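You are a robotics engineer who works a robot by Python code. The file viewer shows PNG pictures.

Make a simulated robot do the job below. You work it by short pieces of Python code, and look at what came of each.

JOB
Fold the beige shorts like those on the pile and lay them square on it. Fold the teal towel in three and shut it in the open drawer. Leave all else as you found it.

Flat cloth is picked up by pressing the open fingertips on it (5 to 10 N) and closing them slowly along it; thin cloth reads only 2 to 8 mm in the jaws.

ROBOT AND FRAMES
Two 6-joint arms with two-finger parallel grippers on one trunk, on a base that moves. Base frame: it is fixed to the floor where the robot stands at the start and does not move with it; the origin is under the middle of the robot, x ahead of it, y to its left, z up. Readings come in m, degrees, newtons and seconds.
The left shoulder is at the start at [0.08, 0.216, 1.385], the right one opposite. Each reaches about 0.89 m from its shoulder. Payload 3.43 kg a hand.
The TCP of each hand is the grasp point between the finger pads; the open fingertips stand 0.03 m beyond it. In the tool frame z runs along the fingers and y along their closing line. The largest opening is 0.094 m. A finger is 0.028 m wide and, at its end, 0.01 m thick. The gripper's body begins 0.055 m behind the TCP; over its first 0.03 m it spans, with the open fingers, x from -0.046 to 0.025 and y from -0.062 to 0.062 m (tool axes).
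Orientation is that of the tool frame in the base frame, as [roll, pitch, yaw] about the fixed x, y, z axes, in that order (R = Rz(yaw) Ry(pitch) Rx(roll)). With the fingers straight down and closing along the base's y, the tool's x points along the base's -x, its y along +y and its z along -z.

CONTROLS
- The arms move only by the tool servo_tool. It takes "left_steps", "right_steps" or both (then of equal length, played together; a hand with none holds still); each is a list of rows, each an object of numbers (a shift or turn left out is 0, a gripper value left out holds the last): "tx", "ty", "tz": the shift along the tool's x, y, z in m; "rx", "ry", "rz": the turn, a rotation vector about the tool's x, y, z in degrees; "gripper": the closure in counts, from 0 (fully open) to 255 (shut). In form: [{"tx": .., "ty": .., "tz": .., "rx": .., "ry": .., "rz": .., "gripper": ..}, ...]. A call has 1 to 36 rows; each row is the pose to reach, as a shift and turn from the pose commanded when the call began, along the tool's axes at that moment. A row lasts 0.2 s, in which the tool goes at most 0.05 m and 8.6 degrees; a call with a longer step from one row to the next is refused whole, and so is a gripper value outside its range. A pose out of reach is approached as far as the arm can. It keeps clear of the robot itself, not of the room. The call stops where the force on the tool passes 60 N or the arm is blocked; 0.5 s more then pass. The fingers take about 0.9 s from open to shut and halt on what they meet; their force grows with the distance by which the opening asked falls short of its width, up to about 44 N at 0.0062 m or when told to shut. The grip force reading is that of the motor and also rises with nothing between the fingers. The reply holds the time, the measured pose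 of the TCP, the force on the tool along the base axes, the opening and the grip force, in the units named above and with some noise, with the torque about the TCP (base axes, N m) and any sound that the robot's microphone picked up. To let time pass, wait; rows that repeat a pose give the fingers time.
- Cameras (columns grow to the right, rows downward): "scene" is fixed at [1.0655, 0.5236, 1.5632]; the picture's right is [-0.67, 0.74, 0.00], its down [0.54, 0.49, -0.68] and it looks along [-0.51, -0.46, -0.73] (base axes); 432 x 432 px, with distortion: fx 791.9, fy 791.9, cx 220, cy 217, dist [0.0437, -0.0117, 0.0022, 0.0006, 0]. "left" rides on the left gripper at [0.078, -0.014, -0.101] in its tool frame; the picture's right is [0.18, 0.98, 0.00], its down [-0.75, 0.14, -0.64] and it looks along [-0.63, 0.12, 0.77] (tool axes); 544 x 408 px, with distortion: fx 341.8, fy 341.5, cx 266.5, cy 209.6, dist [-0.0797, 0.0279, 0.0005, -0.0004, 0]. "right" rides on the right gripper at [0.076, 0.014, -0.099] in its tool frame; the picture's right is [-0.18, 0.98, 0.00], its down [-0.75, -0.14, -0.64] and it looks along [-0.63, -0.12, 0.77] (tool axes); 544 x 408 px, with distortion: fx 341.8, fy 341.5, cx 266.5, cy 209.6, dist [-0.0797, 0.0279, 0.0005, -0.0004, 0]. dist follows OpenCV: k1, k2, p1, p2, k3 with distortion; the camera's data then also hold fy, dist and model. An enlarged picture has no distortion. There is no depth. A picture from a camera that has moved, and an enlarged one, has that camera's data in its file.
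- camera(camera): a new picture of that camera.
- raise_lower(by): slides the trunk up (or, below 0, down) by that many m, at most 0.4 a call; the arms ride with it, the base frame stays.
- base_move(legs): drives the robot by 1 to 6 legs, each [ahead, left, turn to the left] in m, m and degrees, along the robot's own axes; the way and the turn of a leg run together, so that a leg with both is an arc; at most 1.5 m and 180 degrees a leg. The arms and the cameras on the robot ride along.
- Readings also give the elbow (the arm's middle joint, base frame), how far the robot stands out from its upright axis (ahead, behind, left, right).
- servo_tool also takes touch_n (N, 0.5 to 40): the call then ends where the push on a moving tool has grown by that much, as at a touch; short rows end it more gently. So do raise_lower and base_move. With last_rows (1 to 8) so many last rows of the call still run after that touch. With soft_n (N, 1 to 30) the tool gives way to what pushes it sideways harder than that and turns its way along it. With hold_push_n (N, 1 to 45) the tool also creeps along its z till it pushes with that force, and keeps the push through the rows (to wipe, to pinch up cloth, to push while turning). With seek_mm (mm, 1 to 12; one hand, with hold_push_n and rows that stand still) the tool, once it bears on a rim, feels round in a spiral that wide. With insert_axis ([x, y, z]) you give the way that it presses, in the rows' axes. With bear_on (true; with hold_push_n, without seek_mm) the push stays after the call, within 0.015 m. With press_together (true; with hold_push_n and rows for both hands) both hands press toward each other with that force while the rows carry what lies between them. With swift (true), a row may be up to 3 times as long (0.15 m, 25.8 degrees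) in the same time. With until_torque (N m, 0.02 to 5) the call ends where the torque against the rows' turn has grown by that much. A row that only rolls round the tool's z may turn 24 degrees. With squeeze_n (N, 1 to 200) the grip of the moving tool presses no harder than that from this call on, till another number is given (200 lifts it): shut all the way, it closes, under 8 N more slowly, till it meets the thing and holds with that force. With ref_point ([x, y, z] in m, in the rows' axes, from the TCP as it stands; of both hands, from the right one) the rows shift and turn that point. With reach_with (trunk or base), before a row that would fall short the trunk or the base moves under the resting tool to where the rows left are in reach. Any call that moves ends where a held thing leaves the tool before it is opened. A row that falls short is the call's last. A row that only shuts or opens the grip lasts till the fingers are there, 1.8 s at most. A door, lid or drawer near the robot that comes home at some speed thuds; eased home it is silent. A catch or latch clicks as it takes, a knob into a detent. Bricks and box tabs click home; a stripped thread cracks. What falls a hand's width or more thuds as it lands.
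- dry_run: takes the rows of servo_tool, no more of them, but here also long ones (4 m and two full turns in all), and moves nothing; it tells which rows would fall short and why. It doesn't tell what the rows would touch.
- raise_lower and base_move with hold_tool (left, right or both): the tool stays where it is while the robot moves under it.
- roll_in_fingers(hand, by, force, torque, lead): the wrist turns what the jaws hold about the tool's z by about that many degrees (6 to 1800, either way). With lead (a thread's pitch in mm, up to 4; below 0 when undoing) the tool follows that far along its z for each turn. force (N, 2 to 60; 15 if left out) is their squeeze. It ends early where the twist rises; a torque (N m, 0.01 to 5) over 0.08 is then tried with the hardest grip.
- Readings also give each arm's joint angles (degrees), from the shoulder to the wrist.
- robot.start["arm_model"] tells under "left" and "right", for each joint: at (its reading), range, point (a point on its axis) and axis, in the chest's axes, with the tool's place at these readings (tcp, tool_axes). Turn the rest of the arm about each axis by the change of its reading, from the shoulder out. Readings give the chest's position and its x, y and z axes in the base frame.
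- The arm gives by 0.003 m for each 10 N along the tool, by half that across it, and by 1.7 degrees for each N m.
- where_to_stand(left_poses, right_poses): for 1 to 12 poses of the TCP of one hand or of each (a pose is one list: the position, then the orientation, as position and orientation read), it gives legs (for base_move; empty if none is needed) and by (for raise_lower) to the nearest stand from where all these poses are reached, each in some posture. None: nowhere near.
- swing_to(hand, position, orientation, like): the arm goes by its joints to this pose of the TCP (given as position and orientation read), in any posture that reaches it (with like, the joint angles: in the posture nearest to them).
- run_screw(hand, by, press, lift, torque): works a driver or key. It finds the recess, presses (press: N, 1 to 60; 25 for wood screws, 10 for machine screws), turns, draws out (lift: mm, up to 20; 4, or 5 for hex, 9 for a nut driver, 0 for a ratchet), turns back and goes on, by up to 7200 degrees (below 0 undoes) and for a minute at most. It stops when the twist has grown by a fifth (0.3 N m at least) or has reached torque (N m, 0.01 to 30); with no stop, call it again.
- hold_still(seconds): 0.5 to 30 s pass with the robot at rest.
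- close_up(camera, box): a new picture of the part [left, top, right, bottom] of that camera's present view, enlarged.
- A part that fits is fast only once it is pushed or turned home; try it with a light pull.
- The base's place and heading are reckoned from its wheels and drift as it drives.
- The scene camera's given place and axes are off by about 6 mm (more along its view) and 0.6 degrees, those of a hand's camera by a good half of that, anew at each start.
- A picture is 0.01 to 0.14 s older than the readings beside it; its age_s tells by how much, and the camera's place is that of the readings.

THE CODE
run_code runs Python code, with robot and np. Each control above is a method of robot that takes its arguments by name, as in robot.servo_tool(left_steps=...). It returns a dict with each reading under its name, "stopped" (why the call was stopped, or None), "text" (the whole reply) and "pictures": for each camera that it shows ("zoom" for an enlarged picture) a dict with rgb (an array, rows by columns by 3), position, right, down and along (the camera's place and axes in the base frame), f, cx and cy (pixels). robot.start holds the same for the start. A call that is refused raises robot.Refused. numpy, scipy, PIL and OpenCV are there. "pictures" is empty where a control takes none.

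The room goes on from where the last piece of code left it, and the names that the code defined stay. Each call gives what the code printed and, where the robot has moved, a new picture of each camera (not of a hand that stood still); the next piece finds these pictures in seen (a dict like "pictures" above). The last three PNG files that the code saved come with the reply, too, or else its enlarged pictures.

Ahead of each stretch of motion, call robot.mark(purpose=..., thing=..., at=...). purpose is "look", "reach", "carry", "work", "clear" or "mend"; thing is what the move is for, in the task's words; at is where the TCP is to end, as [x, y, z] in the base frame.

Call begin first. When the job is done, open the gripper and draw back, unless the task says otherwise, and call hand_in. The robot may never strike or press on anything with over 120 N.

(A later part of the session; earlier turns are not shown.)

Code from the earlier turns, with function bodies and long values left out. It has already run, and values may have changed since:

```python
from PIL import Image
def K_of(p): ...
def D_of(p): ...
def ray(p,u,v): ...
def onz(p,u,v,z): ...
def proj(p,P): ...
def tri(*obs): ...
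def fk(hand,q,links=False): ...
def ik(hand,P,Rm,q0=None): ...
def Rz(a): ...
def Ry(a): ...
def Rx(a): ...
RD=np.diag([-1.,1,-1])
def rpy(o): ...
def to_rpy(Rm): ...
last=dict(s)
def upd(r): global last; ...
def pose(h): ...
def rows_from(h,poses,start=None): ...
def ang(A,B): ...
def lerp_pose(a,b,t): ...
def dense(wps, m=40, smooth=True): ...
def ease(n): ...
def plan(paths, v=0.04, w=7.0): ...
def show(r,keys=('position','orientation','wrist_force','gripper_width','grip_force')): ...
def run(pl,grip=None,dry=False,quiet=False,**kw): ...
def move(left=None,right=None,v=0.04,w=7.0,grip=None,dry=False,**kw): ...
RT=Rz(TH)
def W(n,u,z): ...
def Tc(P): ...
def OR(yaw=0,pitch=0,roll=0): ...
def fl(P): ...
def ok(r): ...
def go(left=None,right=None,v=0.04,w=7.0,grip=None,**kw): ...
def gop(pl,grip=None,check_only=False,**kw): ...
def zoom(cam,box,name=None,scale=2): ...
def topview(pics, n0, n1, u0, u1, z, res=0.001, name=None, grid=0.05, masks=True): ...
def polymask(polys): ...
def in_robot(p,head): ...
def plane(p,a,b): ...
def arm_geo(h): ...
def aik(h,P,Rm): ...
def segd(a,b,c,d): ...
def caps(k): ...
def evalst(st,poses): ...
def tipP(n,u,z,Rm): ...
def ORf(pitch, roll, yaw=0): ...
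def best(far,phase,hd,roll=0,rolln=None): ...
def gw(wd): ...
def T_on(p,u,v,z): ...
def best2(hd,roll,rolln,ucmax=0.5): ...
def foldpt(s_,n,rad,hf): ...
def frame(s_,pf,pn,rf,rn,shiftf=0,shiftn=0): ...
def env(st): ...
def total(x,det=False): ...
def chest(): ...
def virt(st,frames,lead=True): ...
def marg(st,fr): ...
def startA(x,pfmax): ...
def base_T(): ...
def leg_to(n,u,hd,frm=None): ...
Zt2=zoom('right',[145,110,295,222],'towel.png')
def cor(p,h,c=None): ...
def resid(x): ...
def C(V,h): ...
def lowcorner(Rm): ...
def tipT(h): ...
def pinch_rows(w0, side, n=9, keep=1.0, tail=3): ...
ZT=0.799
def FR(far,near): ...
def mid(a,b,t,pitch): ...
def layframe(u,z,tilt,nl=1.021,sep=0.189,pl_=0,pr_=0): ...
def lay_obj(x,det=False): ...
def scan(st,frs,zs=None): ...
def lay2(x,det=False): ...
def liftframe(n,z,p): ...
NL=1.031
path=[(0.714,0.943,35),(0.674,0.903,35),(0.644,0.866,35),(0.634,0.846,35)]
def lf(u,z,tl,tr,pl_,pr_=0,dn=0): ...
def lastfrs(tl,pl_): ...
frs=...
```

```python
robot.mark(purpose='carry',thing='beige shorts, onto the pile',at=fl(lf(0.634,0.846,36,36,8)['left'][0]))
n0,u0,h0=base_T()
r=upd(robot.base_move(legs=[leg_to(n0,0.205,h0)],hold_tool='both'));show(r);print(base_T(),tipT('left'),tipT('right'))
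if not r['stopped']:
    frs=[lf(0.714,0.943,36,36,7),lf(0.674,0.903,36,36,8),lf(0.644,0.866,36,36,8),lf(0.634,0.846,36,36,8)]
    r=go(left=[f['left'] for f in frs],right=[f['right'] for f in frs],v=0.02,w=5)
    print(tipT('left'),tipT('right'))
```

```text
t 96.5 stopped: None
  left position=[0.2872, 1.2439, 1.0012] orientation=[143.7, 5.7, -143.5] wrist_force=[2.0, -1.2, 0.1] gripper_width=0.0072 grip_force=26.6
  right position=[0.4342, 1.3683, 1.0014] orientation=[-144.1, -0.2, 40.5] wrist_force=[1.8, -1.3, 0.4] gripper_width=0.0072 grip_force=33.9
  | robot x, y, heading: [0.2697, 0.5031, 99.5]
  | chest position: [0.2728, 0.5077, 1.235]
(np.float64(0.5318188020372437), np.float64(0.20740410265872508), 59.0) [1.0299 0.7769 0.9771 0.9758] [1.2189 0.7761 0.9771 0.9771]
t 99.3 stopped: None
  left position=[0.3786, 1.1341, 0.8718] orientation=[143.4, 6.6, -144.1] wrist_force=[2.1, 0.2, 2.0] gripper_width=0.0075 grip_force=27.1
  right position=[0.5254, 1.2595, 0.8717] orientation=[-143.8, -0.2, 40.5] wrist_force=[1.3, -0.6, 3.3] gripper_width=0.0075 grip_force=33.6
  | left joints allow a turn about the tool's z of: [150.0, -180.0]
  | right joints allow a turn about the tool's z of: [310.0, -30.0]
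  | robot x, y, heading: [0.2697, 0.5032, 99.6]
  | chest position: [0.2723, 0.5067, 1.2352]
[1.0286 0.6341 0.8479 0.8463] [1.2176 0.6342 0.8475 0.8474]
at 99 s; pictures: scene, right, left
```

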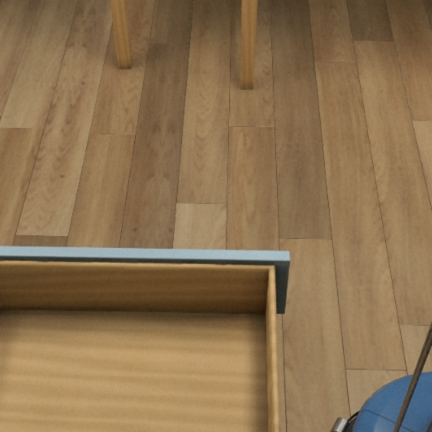

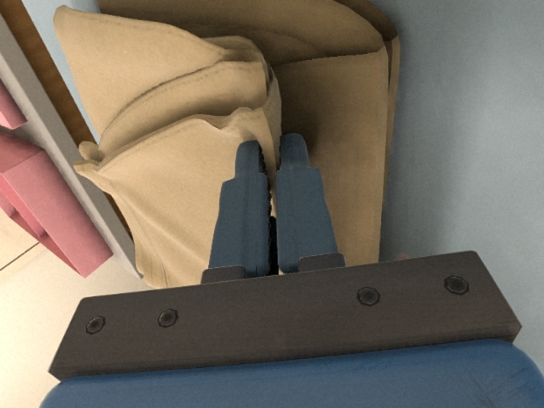

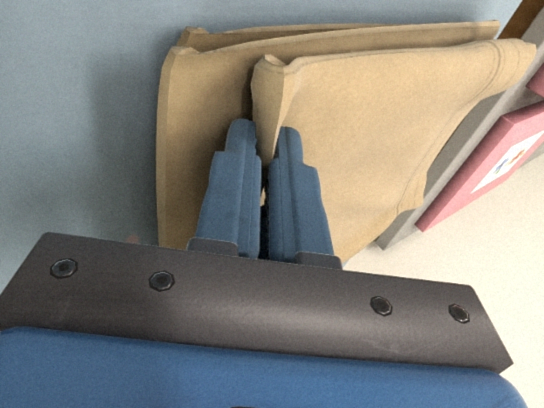

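```python
V15=dict(seen);cl,cr=C(V15,'left'),C(V15,'right')
print('pile fold edge',T_on(cl,160,75,0.817),T_on(cl,158,240,0.817),T_on(cr,389,60,0.817),T_on(cr,380,255,0.817))
print('pile near edge',T_on(cl,215,48,0.82),T_on(cl,350,36,0.82),T_on(cl,497,26,0.82))
print('my near edge',T_on(cl,310,57,0.838),T_on(cl,400,50,0.838),T_on(cl,490,41,0.838),'waist corner',T_on(cl,530,42,0.838),T_on(cl,536,55,0.845))
print('my far waist',T_on(cr,78,168,0.84),T_on(cr,145,283,0.84),'hem corner',T_on(cr,57,10,0.825),'pile far',T_on(cr,385,40,0.82),T_on(cr,330,0,0.82))
print('tri waist near',[Tc(x) if i==0 else x for i,x in enumerate(tri((cl,533,48),(cr,146,284)))])
_=zoom('left',[140,0,544,300],'a.png');_=zoom('right',[30,0,410,285],'b.png')
```

```text
pile fold edge [1.0035 0.6011 0.817 ] [1.1084 0.5955 0.817 ] [1.2543 0.5957 0.817 ] [1.1422 0.5965 0.817 ]
pile near edge [0.9936 0.6228 0.82  ] [0.9934 0.7006 0.82  ] [0.993  0.8696 0.82  ]
my near edge [0.9921 0.6575 0.838 ] [0.9937 0.7211 0.838 ] [0.9943 0.8251 0.838 ] waist corner [0.9992 0.9046 0.838 ] [1.0077 0.9171 0.845 ]
my far waist [1.1422 0.9228 0.84  ] [0.9266 0.9448 0.84  ] hem corner [1.2887 0.8252 0.825 ] pile far [1.2625 0.5963 0.82  ] [1.277  0.6177 0.82  ]
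tri waist near [array([0.9948, 0.8688, 0.8566]), [0.0039895290879384355, 0.003989529087938462]]
at 99 s; pictures: a.png, b.png
```

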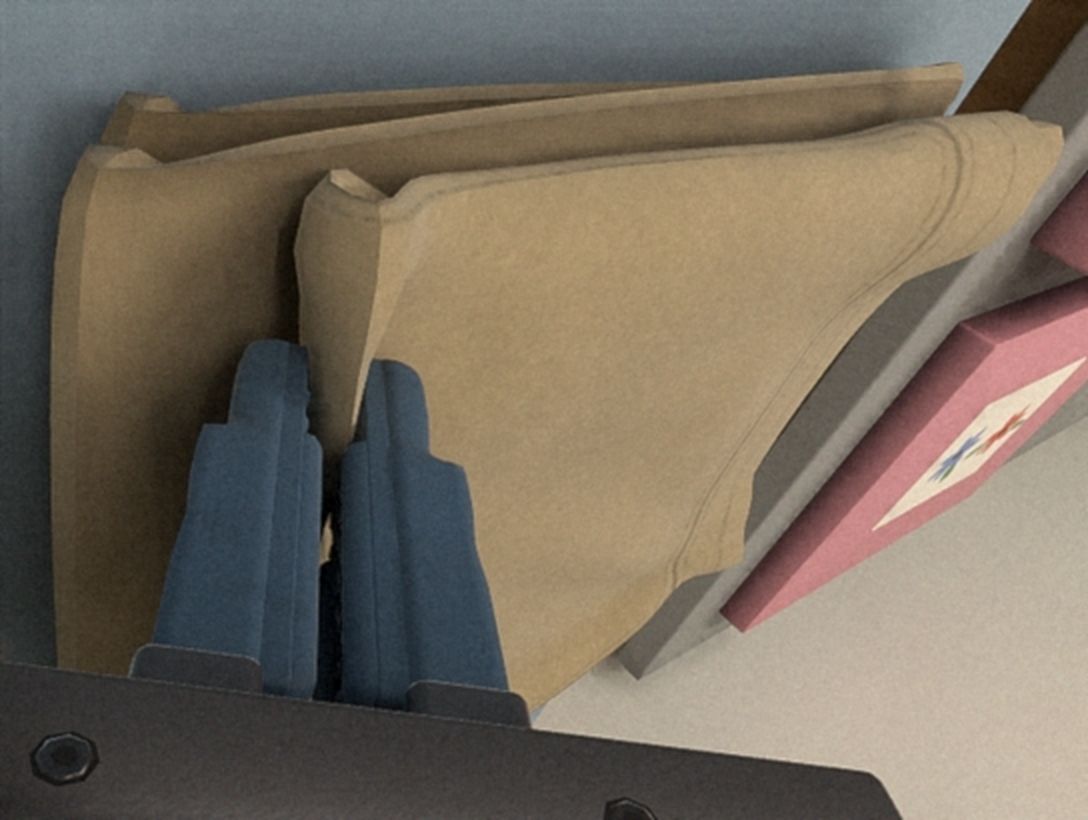

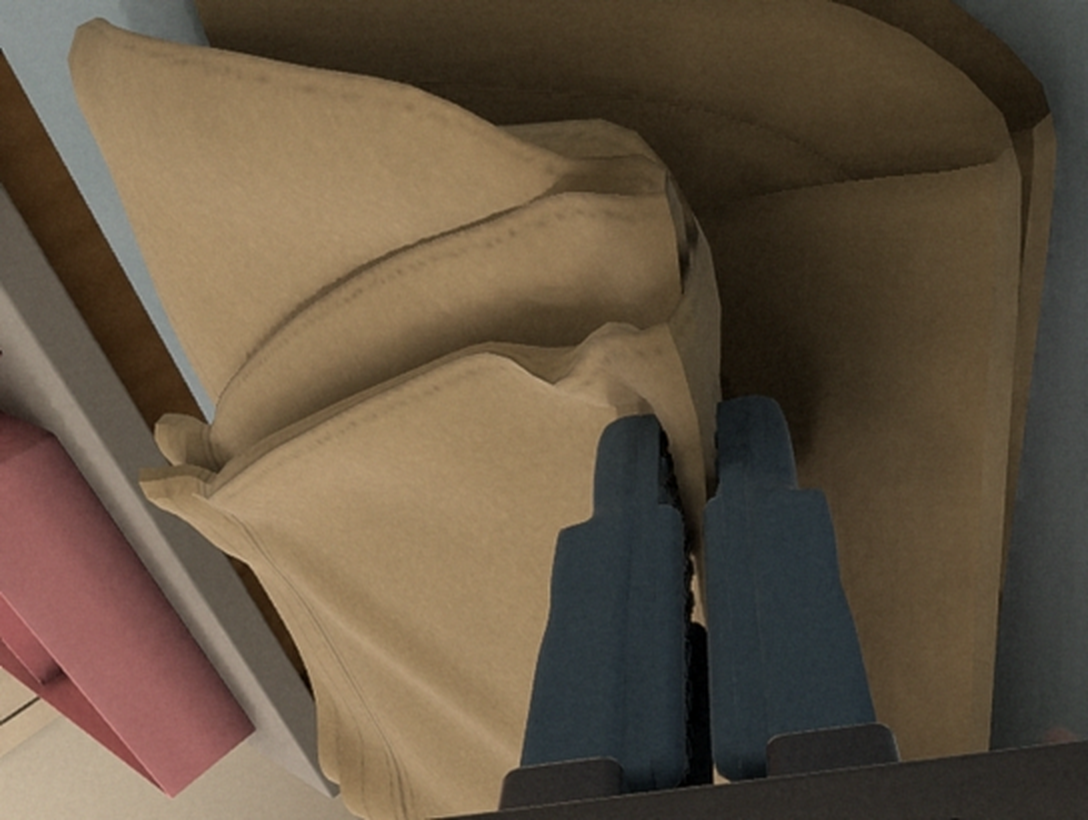

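```python
f0={h:pose(h) for h in('left','right')}
fs=[lf(0.612,0.864,36,36,9),lf(0.59,0.905,34,34,11,dn=-0.005)]
p2=plan({h:dense([f0[h]]+[f[h] for f in fs]) for h in f0},v=0.014,w=5)
pl={h:[f0[h]]*2+p2[h] for h in f0}
robot.mark(purpose='clear',thing='beige shorts on the pile',at=fl(fs[-1]['left'][0]+[0,0,0.2]))
r=gop(pl,grip={'left':gw(0.028),'right':gw(0.028)})
if r is not None and not r['stopped']:
    V16={c:robot.camera(camera=c)['pictures'][c] for c in('left','right')}
    Image.fromarray(np.hstack([V16['left']['rgb'],V16['right']['rgb']])).save('mid.png')
    show(upd(robot.raise_lower(by=0.2)))
```

```text
t 102.2 stopped: None
  left position=[0.4022, 1.0975, 0.9285] orientation=[145.6, 8.8, -146.1] wrist_force=[2.5, 0.5, -0.6] gripper_width=0.0285 grip_force=0.1
  right position=[0.554, 1.2267, 0.9294] orientation=[-146.2, 0.1, 40.3] wrist_force=[1.1, 0.9, 0.0] gripper_width=0.0285 grip_force=0.1
  | left joints allow a turn about the tool's z of: [150.0, -190.0]
  | right joints allow a turn about the tool's z of: [310.0, -30.0]
  | robot x, y, heading: [0.2697, 0.5031, 99.5]
  | chest position: [0.2725, 0.5069, 1.235]
t 105.2 stopped: None
  left position=[0.4019, 1.0979, 1.1271] orientation=[145.6, 8.8, -146.0] wrist_force=[1.0, -2.0, 1.8] gripper_width=0.0285 grip_force=0.1
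  right position=[0.5544, 1.2273, 1.1279] orientation=[-146.3, 0.1, 40.3] wrist_force=[-0.1, -0.3, -0.2] gripper_width=0.0285 grip_force=0.0
  | robot x, y, heading: [0.2697, 0.5031, 99.5]
  | chest position: [0.2727, 0.5073, 1.4354]
at 105 s; pictures: scene, right, left, mid.png
```

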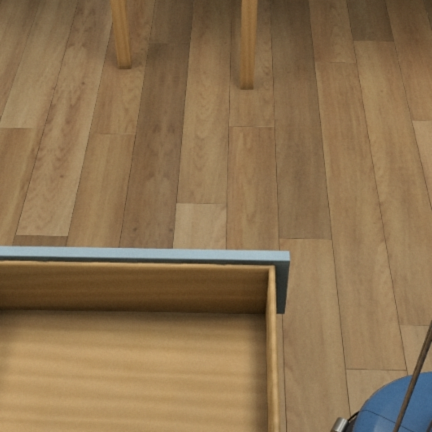

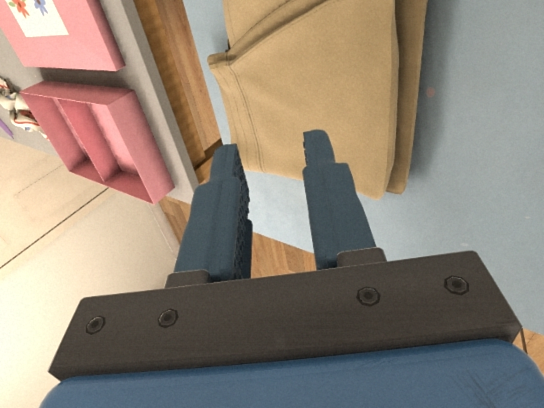

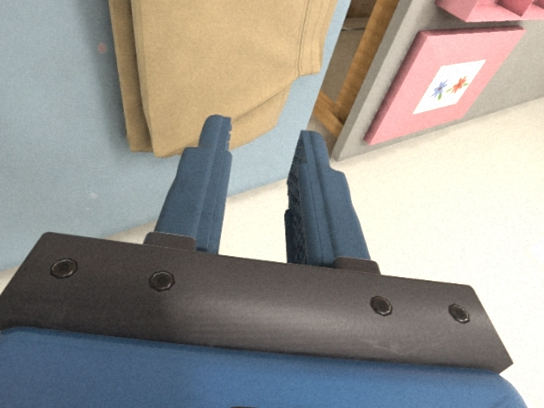

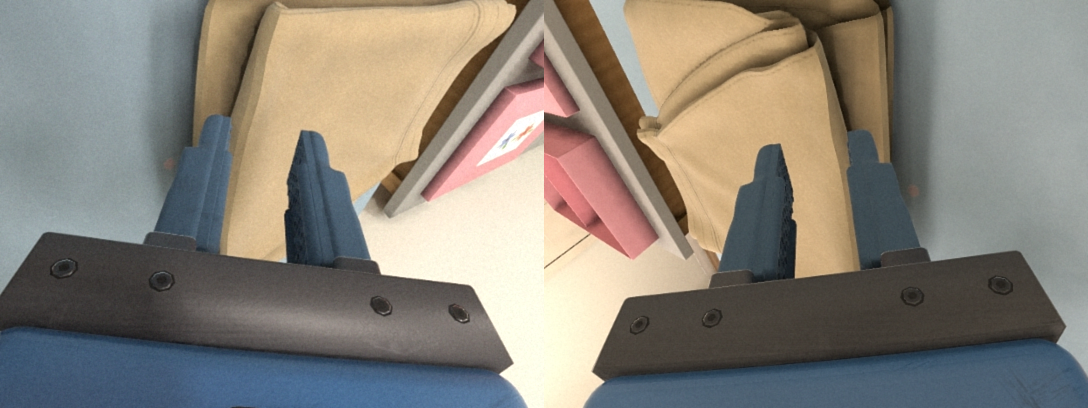

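```python
V17=dict(seen);ims=[]
for h in('left','right'):
    topview([(C(V17,h),None)],0.92,1.36,0.54,0.96,0.845,res=0.0007,name='a.png');ims.append(np.array(Image.open('a.png')))
Image.fromarray(np.hstack(ims)).save('top.png')
def tr2(a,b):
    X,e=tri(a,b);return Tc(X).round(3),np.round(e,4)
print('waist far',tr2((C(V17,'right'),209,58),(C(V16,'right'),640-544,133)),tr2((C(V17,'right'),209,58),(C(V17,'left'),319,72)))
print('fold near',tr2((C(V17,'right'),382,198),(C(V16,'left'),274,3)))
_=zoom('right',[190,0,460,202],'a.png');_=zoom('left',[95,0,345,187],'b.png')
```

```text
waist far (array([1.176, 0.866, 0.854]), array([0.0052, 0.0052])) (array([1.176, 0.882, 0.841]), array([0.0001, 0.0001]))
fold near (array([0.987, 0.626, 0.843]), array([0.0003, 0.0003]))
at 105 s; pictures: top.png, a.png, b.png
```

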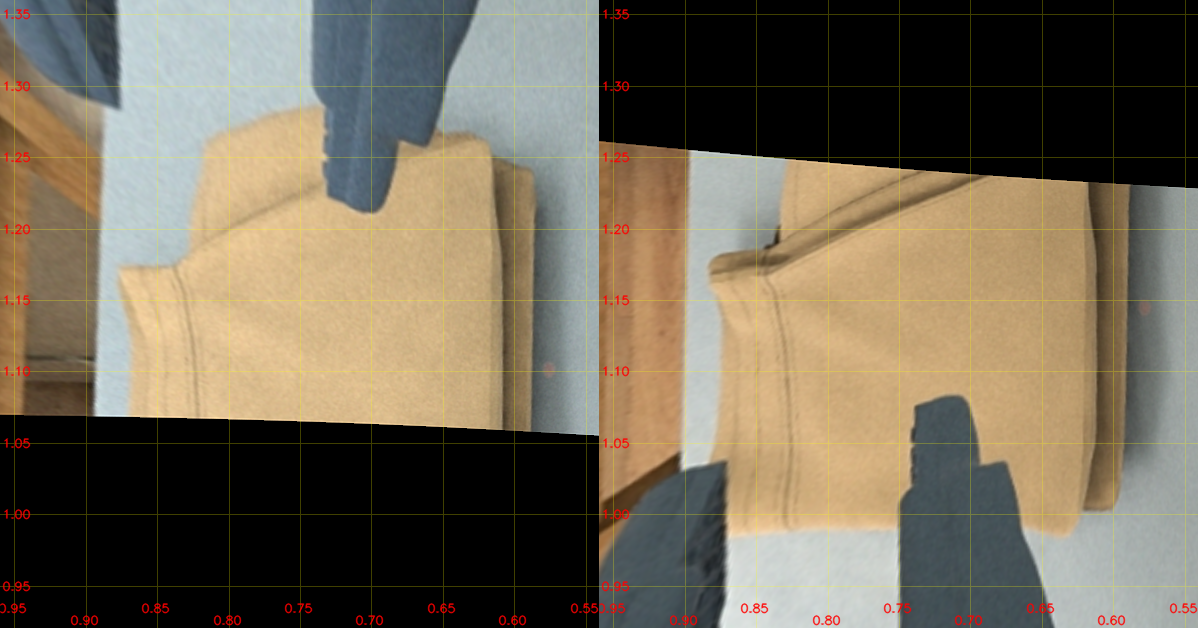

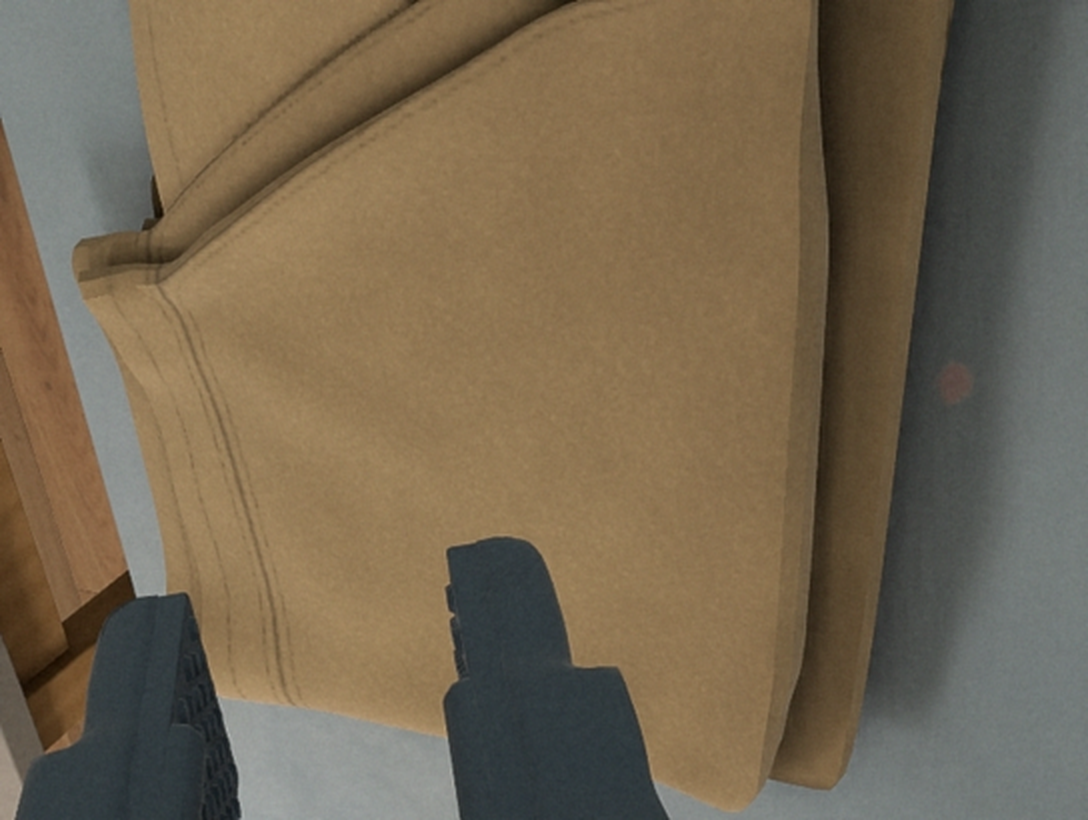

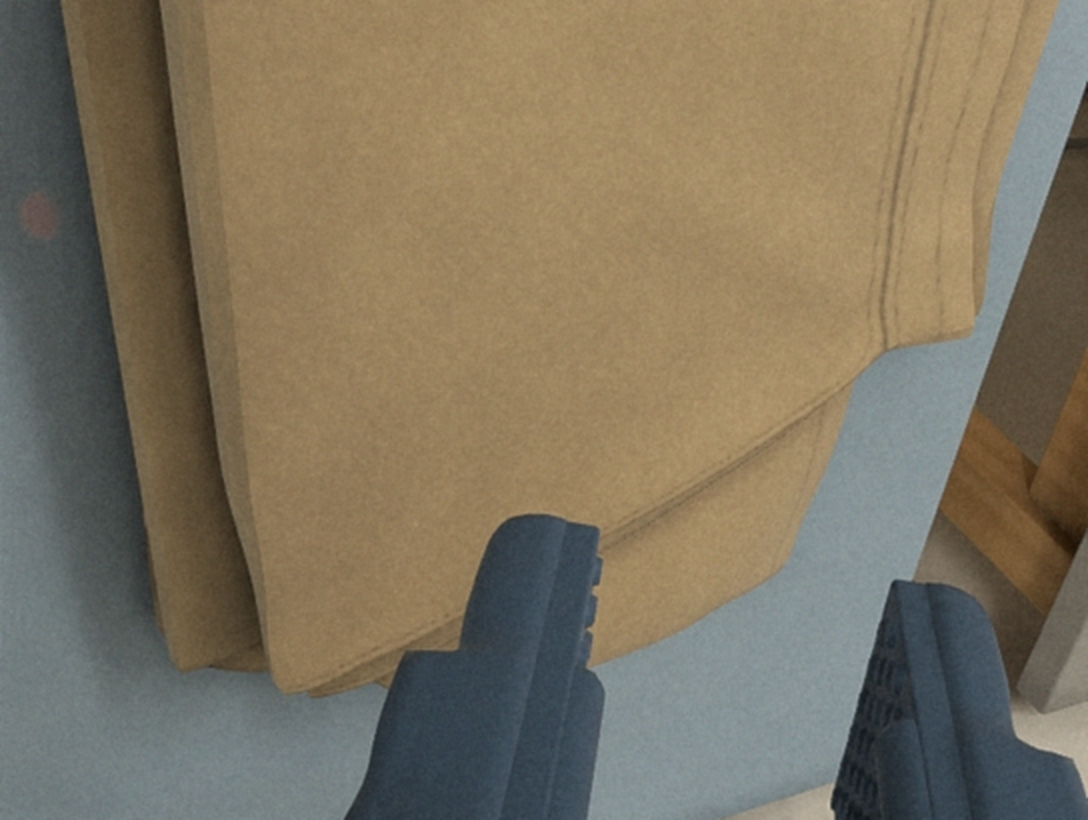

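```python
robot.mark(purpose='reach',thing='teal towel, two corners',at=fl(W(1.10,-0.29,0.84)))
m1=(0.505,0.13,12)
r=upd(robot.base_move(legs=[leg_to(*m1),leg_to(0.53,0.045,-37,frm=m1)]));show(r);print(base_T(),tipT('left'),tipT('right'))
def ORt(yaw,tilt=0,az=0):
    # yaw of the hand about the vertical; fingers tilted by `tilt` toward azimuth az (table axes)
    return RT@Rz(az)@Ry(-tilt)@Rz(-az)@Rz(yaw)@RD
HL=(W(1.14,-0.22,1.0),ORt(-115,8,-35));HR=(W(0.93,-0.50,1.0),ORt(55,8,-35))
if not r['stopped']: r=go(left=HL,right=HR,grip={'left':gw(0.06),'right':gw(0.06)},w=8)
```

```text
t 110.1 stopped: None
  left position=[0.9569, 0.2233, 1.1286] orientation=[145.8, 8.9, 120.7] wrist_force=[-0.6, 0.9, -1.1] gripper_width=0.0285 grip_force=0.1
  right position=[1.0768, 0.064, 1.1296] orientation=[-146.3, 0.0, -53.1] wrist_force=[1.8, -1.9, 2.8] gripper_width=0.0285 grip_force=0.2
  | robot x, y, heading: [0.3755, 0.3851, 6.4]
  | chest position: [0.3747, 0.3873, 1.4354]
(np.float64(0.5356348834947654), np.float64(0.048964595204588), -34.1) [ 0.8886 -0.4583  1.1041  1.1019] [ 0.877  -0.6517  1.1046  1.1046]
t 113.0 stopped: None
  left position=[1.0105, 0.5725, 1.0002] orientation=[172.1, 1.3, 105.1] wrist_force=[1.7, -1.3, 2.6] gripper_width=0.0603 grip_force=0.0
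  right position=[1.032, 0.223, 0.9998] orientation=[-172.2, 0.1, -84.6] wrist_force=[1.9, -2.3, 2.7] gripper_width=0.0603 grip_force=0.1
  | left joints allow a turn about the tool's z of: [100.0, -240.0]
  | right joints allow a turn about the tool's z of: [260.0, -80.0]
  | robot x, y, heading: [0.3755, 0.3849, 6.4]
  | chest position: [0.3752, 0.3859, 1.4354]
at 113 s; pictures: scene, right, left
```

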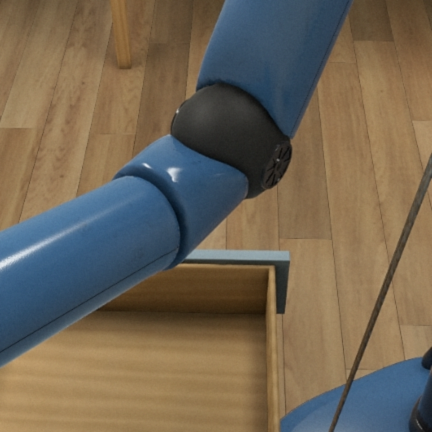

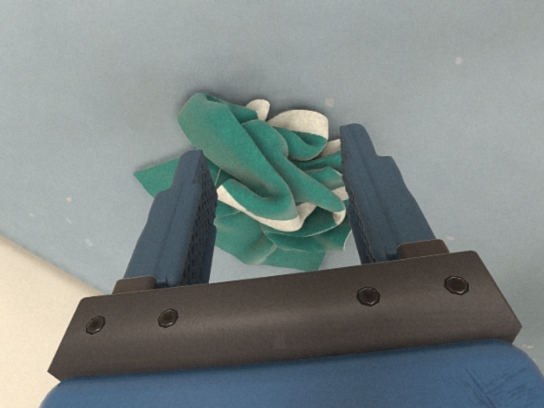

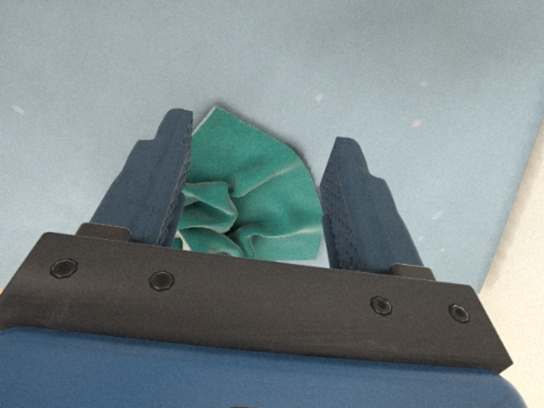

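```python
V18=dict(seen)
Zr=cor(zoom('right',[120,80,380,275],'a.png'),'right');Zl=cor(zoom('left',[150,95,380,268],'b.png'),'left')
ims=[]
for p in(C(V18,'left'),C(V18,'right'),cor(Zt2,'right')):
    topview([(p,None)],0.9,1.26,-0.62,-0.24,0.803,res=0.0008,name='c.png');ims.append(np.array(Image.open('c.png')))
Image.fromarray(np.hstack(ims)).save('top.png')
```

```text
at 113 s; pictures: b.png, c.png, top.png
```

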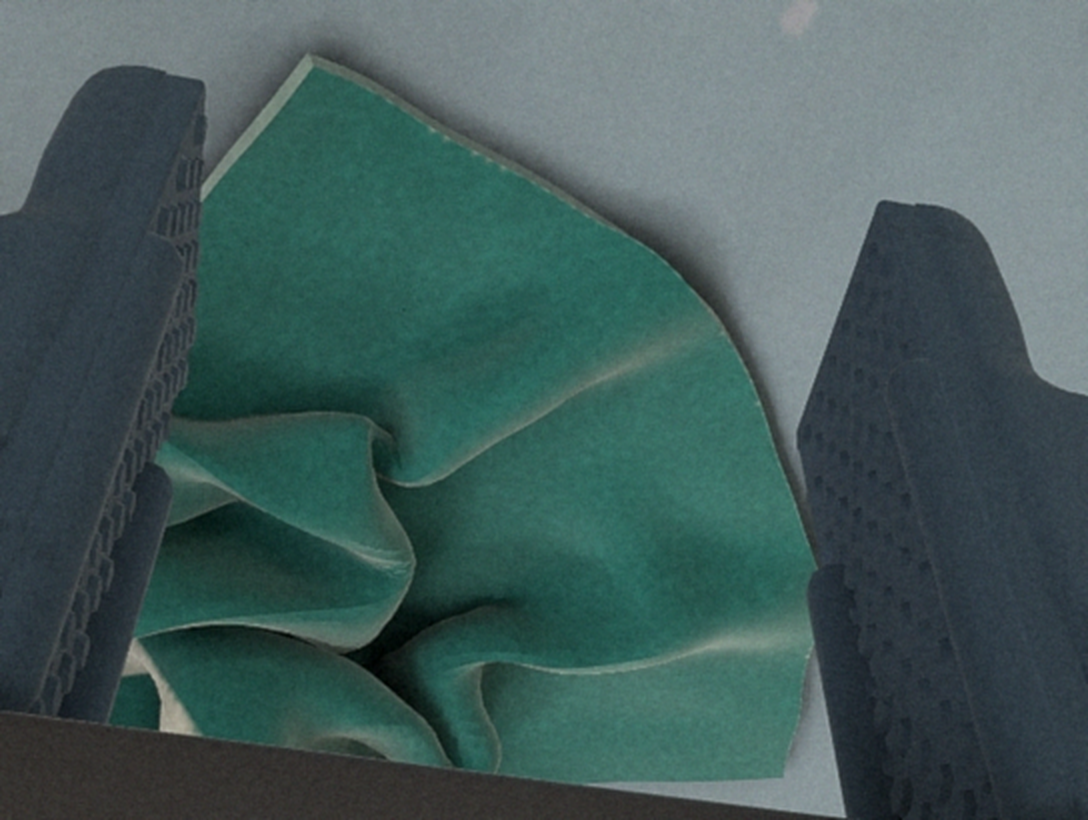

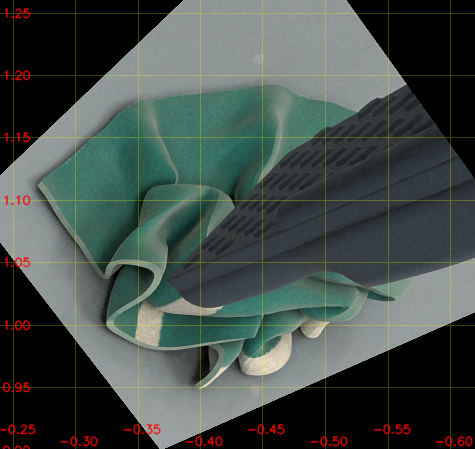

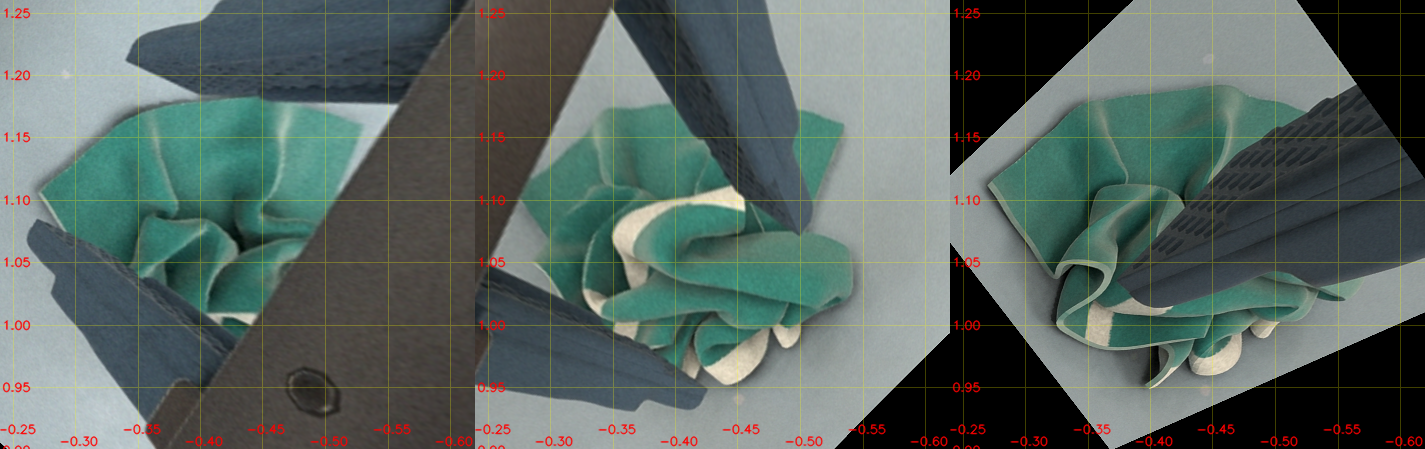

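```python
cA=Tc(onz(Zl,310/2,58/2,0.803));cD=Tc(onz(C(V18,'right'),134,174,0.803));print(cA,cD,Tc(onz(Zl,783/2,776/2,0.803)))
r=upd(robot.base_move(legs=[leg_to(0.553,0.005,-3)],hold_tool='both'));show(r);print(base_T())
def dirv(az): return np.array([np.cos(np.radians(az)),np.sin(np.radians(az)),0])
RA=ORt(-47,18,-47);RDd=ORt(72)
def tA(c): return c+0.009*dirv(220)+0.027*dirv(-47)
def tD(c): return c+0.009*dirv(160)+0.022*dirv(72)
dz=last['chest position'][2]-1.275
a=tA(cA);d=tD(cD)
HL=(tipP(a[0],a[1],ZT+0.05+dz,RA),RA);HR=(tipP(d[0],d[1],ZT+0.05+dz,RDd),RDd)
if not r['stopped']:
    r=go(left=HL,right=HR,grip={'left':gw(0.052),'right':gw(0.052)},w=8)
    if r is not None and not r['stopped']:
        show(upd(robot.raise_lower(by=-dz)));print(tipT('left'),tipT('right'))
```

```text
[ 1.1063 -0.2718  0.803 ] [ 1.1594 -0.5336  0.803 ] [ 1.1609 -0.5319  0.803 ]
t 117.9 stopped: None
  left position=[1.01, 0.5664, 1.0002] orientation=[172.2, 1.2, 104.7] wrist_force=[0.1, 0.0, 2.4] gripper_width=0.0603 grip_force=0.1
  right position=[1.0279, 0.2171, 1.0006] orientation=[-171.8, 0.2, -84.8] wrist_force=[1.1, 0.4, -0.8] gripper_width=0.0603 grip_force=0.0
  | robot x, y, heading: [0.4154, 0.364, 36.9]
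  | chest position: [0.414, 0.3642, 1.4354]
(np.float64(0.5522717277024397), np.float64(0.00700705220205302), -3.6000000000000014)
t 120.7 stopped: None
  left position=[1.0338, 0.5006, 1.0379] orientation=[180.0, 18.2, 173.6] wrist_force=[-0.3, -1.9, 1.2] gripper_width=0.0525 grip_force=0.1
  right position=[1.2117, 0.3638, 1.04] orientation=[-179.9, 0.1, -67.4] wrist_force=[-0.8, -2.3, 0.3] gripper_width=0.0525 grip_force=0.1
  | left joints allow a turn about the tool's z of: [170.0, -170.0]
  | right joints allow a turn about the tool's z of: [270.0, -70.0]
  | robot x, y, heading: [0.4154, 0.3639, 36.9]
  | chest position: [0.4145, 0.3641, 1.4354]
t 123.3 stopped: None
  left position=[1.034, 0.501, 0.8781] orientation=[179.9, 18.2, 173.5] wrist_force=[1.2, -0.1, 0.6] gripper_width=0.0525 grip_force=0.0
  right position=[1.2117, 0.364, 0.8803] orientation=[-179.8, 0.1, -67.5] wrist_force=[1.3, -0.1, 0.9] gripper_width=0.0525 grip_force=0.0
  | robot x, y, heading: [0.4155, 0.364, 36.9]
  | chest position: [0.4143, 0.364, 1.2756]
[ 1.1181 -0.2974  0.8496  0.8452] [ 1.1579 -0.5101  0.8503  0.8503]
at 123 s; pictures: scene, right, left
```

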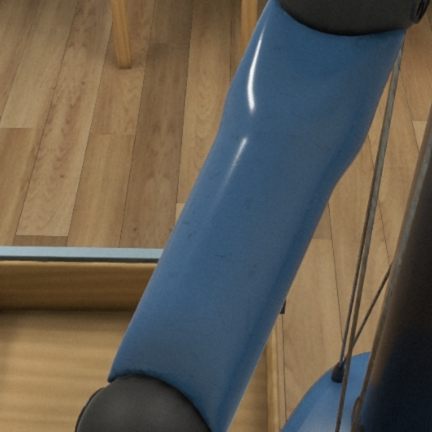

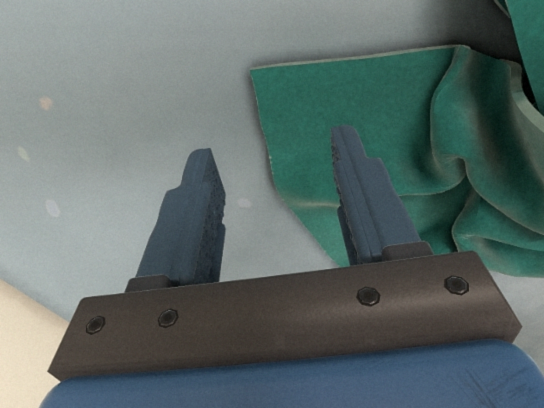

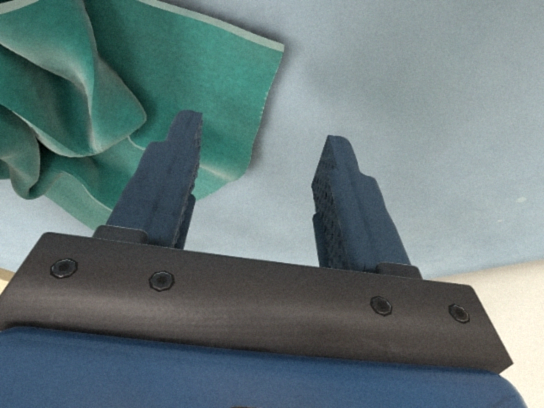

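```python
V19=dict(seen)
cA=T_on(C(V19,'left'),284,50,0.803);cD=T_on(C(V19,'right'),250,70,0.803)
print(cA,T_on(C(V19,'left'),262,112,0.803),cD,T_on(C(V19,'right'),270,165,0.803))
a=cA+0.011*dirv(222)+0.028*dirv(-47);d=cD+0.011*dirv(161)+0.022*dirv(71)
gap=0.008
PL=tipP(a[0],a[1],ZT+0.002+lowcorner(RA),RA)-gap*RA[:,2];PR=tipP(d[0],d[1],ZT+0.002,RDd)-gap*RDd[:,2]
r=go(left=(PL,RA),right=(PR,RDd),v=0.025,quiet=True)
r=upd(robot.servo_tool(left_steps=[{}]*6,right_steps=[{}]*6,hold_push_n=7));show(r);print(tipT('left'),tipT('right'))
V20={c:robot.camera(camera=c)['pictures'][c] for c in('left','right')}
Image.fromarray(np.hstack([V20['left']['rgb'],V20['right']['rgb']])).save('mid.png')
if min(last['left_wrist_force'][2],last['right_wrist_force'][2])>4:
    r=upd(robot.servo_tool(left_steps=pinch_rows(0.052,-1),right_steps=pinch_rows(0.052,1),hold_push_n=7));show(r);print(tipT('left'),tipT('right'))
```

```text
[ 1.1065 -0.2787  0.803 ] [ 1.1309 -0.3107  0.803 ] [ 1.1557 -0.5396  0.803 ] [ 1.1742 -0.4829  0.803 ]
t 126.5 stopped: None
  left position=[1.04, 0.4931, 0.8356] orientation=[-179.7, 17.9, 173.6] wrist_force=[-1.0, -2.6, 3.9] gripper_width=0.0525 grip_force=0.1
  right position=[1.2106, 0.3568, 0.8333] orientation=[179.6, -0.1, -67.4] wrist_force=[2.0, -0.5, 4.8] gripper_width=0.0522 grip_force=0.1
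  | left joints allow a turn about the tool's z of: [170.0, -170.0]
  | right joints allow a turn about the tool's z of: [270.0, -70.0]
  | robot x, y, heading: [0.4155, 0.364, 36.9]
  | chest position: [0.4136, 0.3641, 1.2757]
[ 1.1173 -0.3073  0.8071  0.8027] [ 1.1521 -0.5149  0.8033  0.8033]
at 126 s; pictures: scene, right, left, mid.png
```

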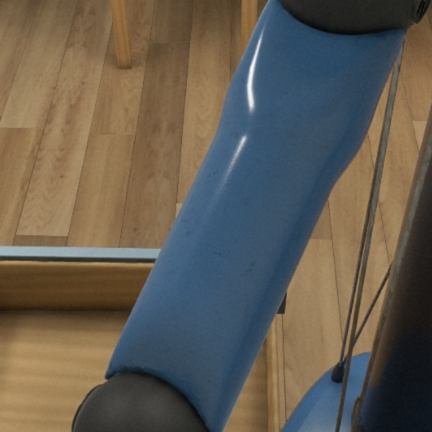

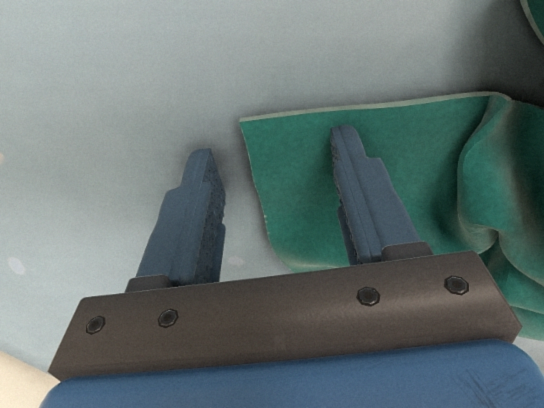

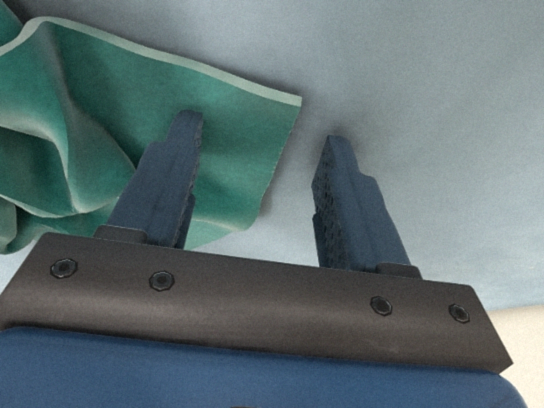

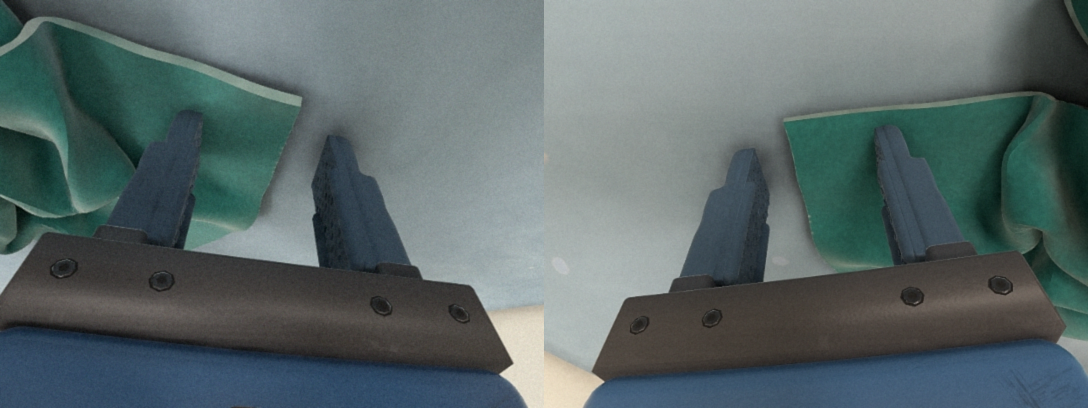

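```python
r=upd(robot.servo_tool(left_steps=[{}]*2+pinch_rows(0.052,-1),right_steps=[{}]*2+pinch_rows(0.052,1),hold_push_n=7));show(r);print(tipT('left'),tipT('right'))
```

```text
t 129.8 stopped: None
  left position=[1.0384, 0.4713, 0.8354] orientation=[180.0, 18.2, 173.4] wrist_force=[0.4, 2.3, 8.1] gripper_width=0.0039 grip_force=43.9
  right position=[1.1897, 0.3492, 0.8331] orientation=[179.9, -0.4, -67.4] wrist_force=[3.1, 0.6, 8.1] gripper_width=0.0042 grip_force=43.8
  | left joints allow a turn about the tool's z of: [170.0, -170.0]
  | right joints allow a turn about the tool's z of: [270.0, -70.0]
  | robot x, y, heading: [0.4155, 0.364, 36.9]
  | chest position: [0.4131, 0.3644, 1.2756]
[ 1.1021 -0.3229  0.8069  0.8025] [ 1.1313 -0.5073  0.8031  0.803 ]
at 130 s; pictures: scene, right, left
```

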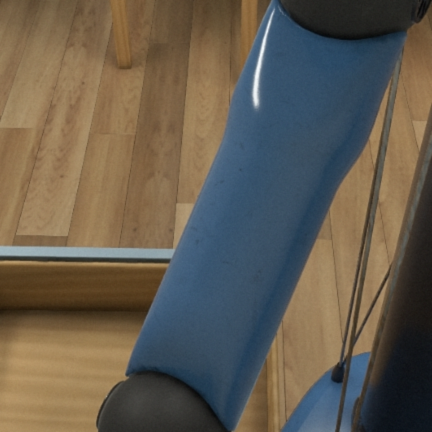

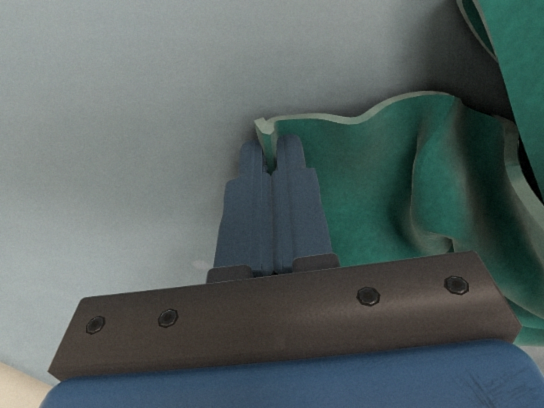

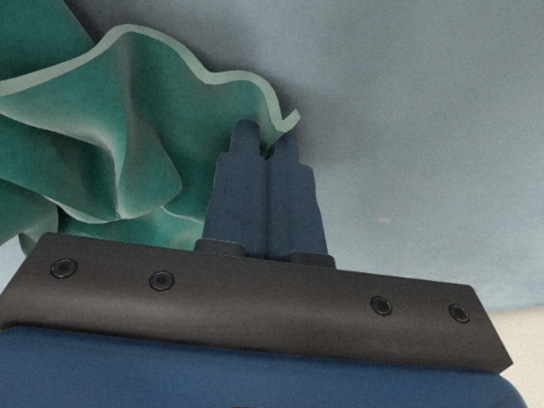

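```python
SEP=0.24
def tf(n,uc,z,p,sep=None,yaw=0,zl=0):
    sep=SEP if sep is None else sep;out={}
    for h,sg,y in(('left',1,-90),('right',-1,90)):
        Rm=RT@Rz(yaw)@Ry(-p)@Rz(y)@RD;o=Rz(yaw)@np.array([0,sg*sep/2,0])
        out[h]=(tipP(n+o[0],uc+o[1],z,Rm),Rm)
    return out
f1={'left':(tipP(1.115,-0.28,0.89,ORt(-60,18,-40)),ORt(-60,18,-40)),'right':(tipP(1.135,-0.485,0.89,ORt(78,8,-20)),ORt(78,8,-20))}
f2=tf(1.19,-0.20,1.02,27,0.23);f3=tf(1.26,0.005,1.125,38)
robot.mark(purpose='work',thing='teal towel, shake out and lay flat',at=fl(tf(1.26,0.12,1.35,38)['left'][0]))
r=go(left=[f['left'] for f in(f1,f2,f3)],right=[f['right'] for f in(f1,f2,f3)],v=0.035,w=6)
if r is not None and not r['stopped']:
    r=upd(robot.base_move(legs=[leg_to(0.545,0.125,0)]));print(base_T())
    show(upd(robot.raise_lower(by=1.5-last['chest position'][2])));print(tipT('left'),tipT('right'))
```

```text
t 134.1 stopped: None
  left position=[0.8637, 0.9007, 1.146] orientation=[142.6, 0.0, 130.7] wrist_force=[2.1, -2.6, 0.8] gripper_width=0.0039 grip_force=43.8
  right position=[1.0204, 0.7173, 1.1469] orientation=[-142.0, 0.2, -49.7] wrist_force=[1.8, -1.4, 1.8] gripper_width=0.0042 grip_force=44.3
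  | left joints allow a turn about the tool's z of: [80.0, -250.0]
  | right joints allow a turn about the tool's z of: [250.0, -80.0]
  | robot x, y, heading: [0.4154, 0.3639, 36.9]
  | chest position: [0.4149, 0.3643, 1.2756]
(np.float64(0.5447840728698818), np.float64(0.12557903466464185), -0.10000000000000142)
t 138.8 stopped: None
  left position=[0.7465, 1.0128, 1.3693] orientation=[142.8, 0.0, 134.4] wrist_force=[0.7, -2.9, 0.9] gripper_width=0.0039 grip_force=43.8
  right position=[0.9149, 0.8414, 1.3702] orientation=[-141.9, 0.3, -45.9] wrist_force=[0.7, -2.2, 0.4] gripper_width=0.0042 grip_force=43.8
  | robot x, y, heading: [0.3344, 0.4499, 40.5]
  | chest position: [0.3343, 0.449, 1.499]
[1.2435 0.2866 1.3454 1.3454] [1.2606 0.0469 1.3466 1.3465]
at 139 s; pictures: scene, right, left
```

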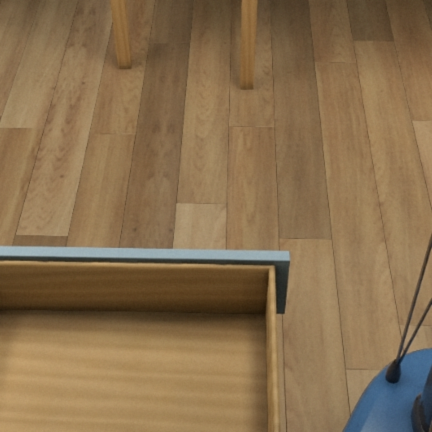

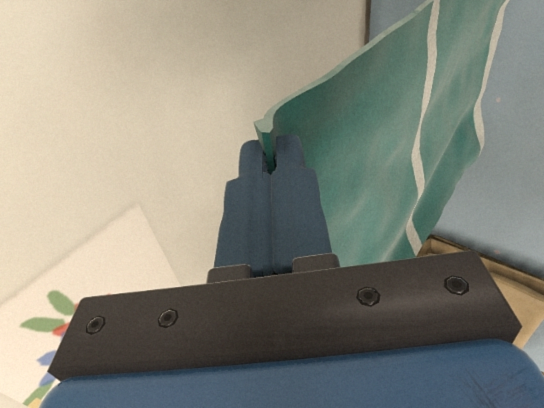

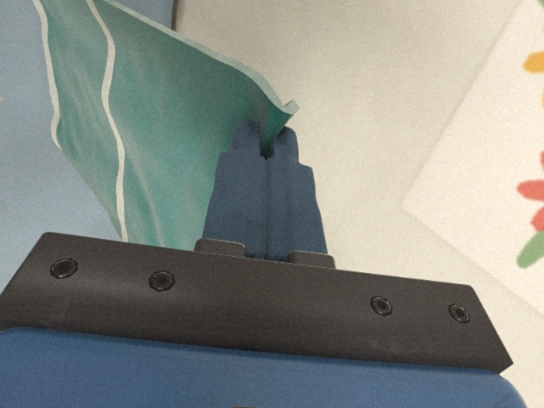

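```python
V21=dict(seen)
def onu(p,uv,u):
    o,d=ray(p,*uv);o=Tc(o);d=Tc(d);return o+d*(u-o[1])/d[1]
def onn(p,uv,n):
    o,d=ray(p,*uv);o=Tc(o);d=Tc(d);return o+d*(n-o[0])/d[0]
for du in(0.0,0.01,0.02,0.03):
    print(du,'D side',onu(C(V21,'left'),(57,147),0.047-du),'A side',onu(C(V21,'right'),(482,148),0.2866+du))
print('stripe1',onu(C(V21,'left'),(123,238),0.025),onu(C(V21,'right'),(415,252),0.31))
_=zoom('left',[10,0,310,225],'a.png');_=zoom('right',[240,0,544,228],'b.png')
```

```text
0.0 D side [1.2284 0.047  0.9081] A side [1.2125 0.2866 0.8987]
0.01 D side [1.2309 0.037  0.8908] A side [1.2137 0.2966 0.882 ]
0.02 D side [1.2334 0.027  0.8736] A side [1.2148 0.3066 0.8654]
0.03 D side [1.236  0.017  0.8563] A side [1.2159 0.3166 0.8487]
stripe1 [1.2591 0.025  1.1173] [1.232  0.31   1.1365]
at 143 s; pictures: a.png, b.png
```

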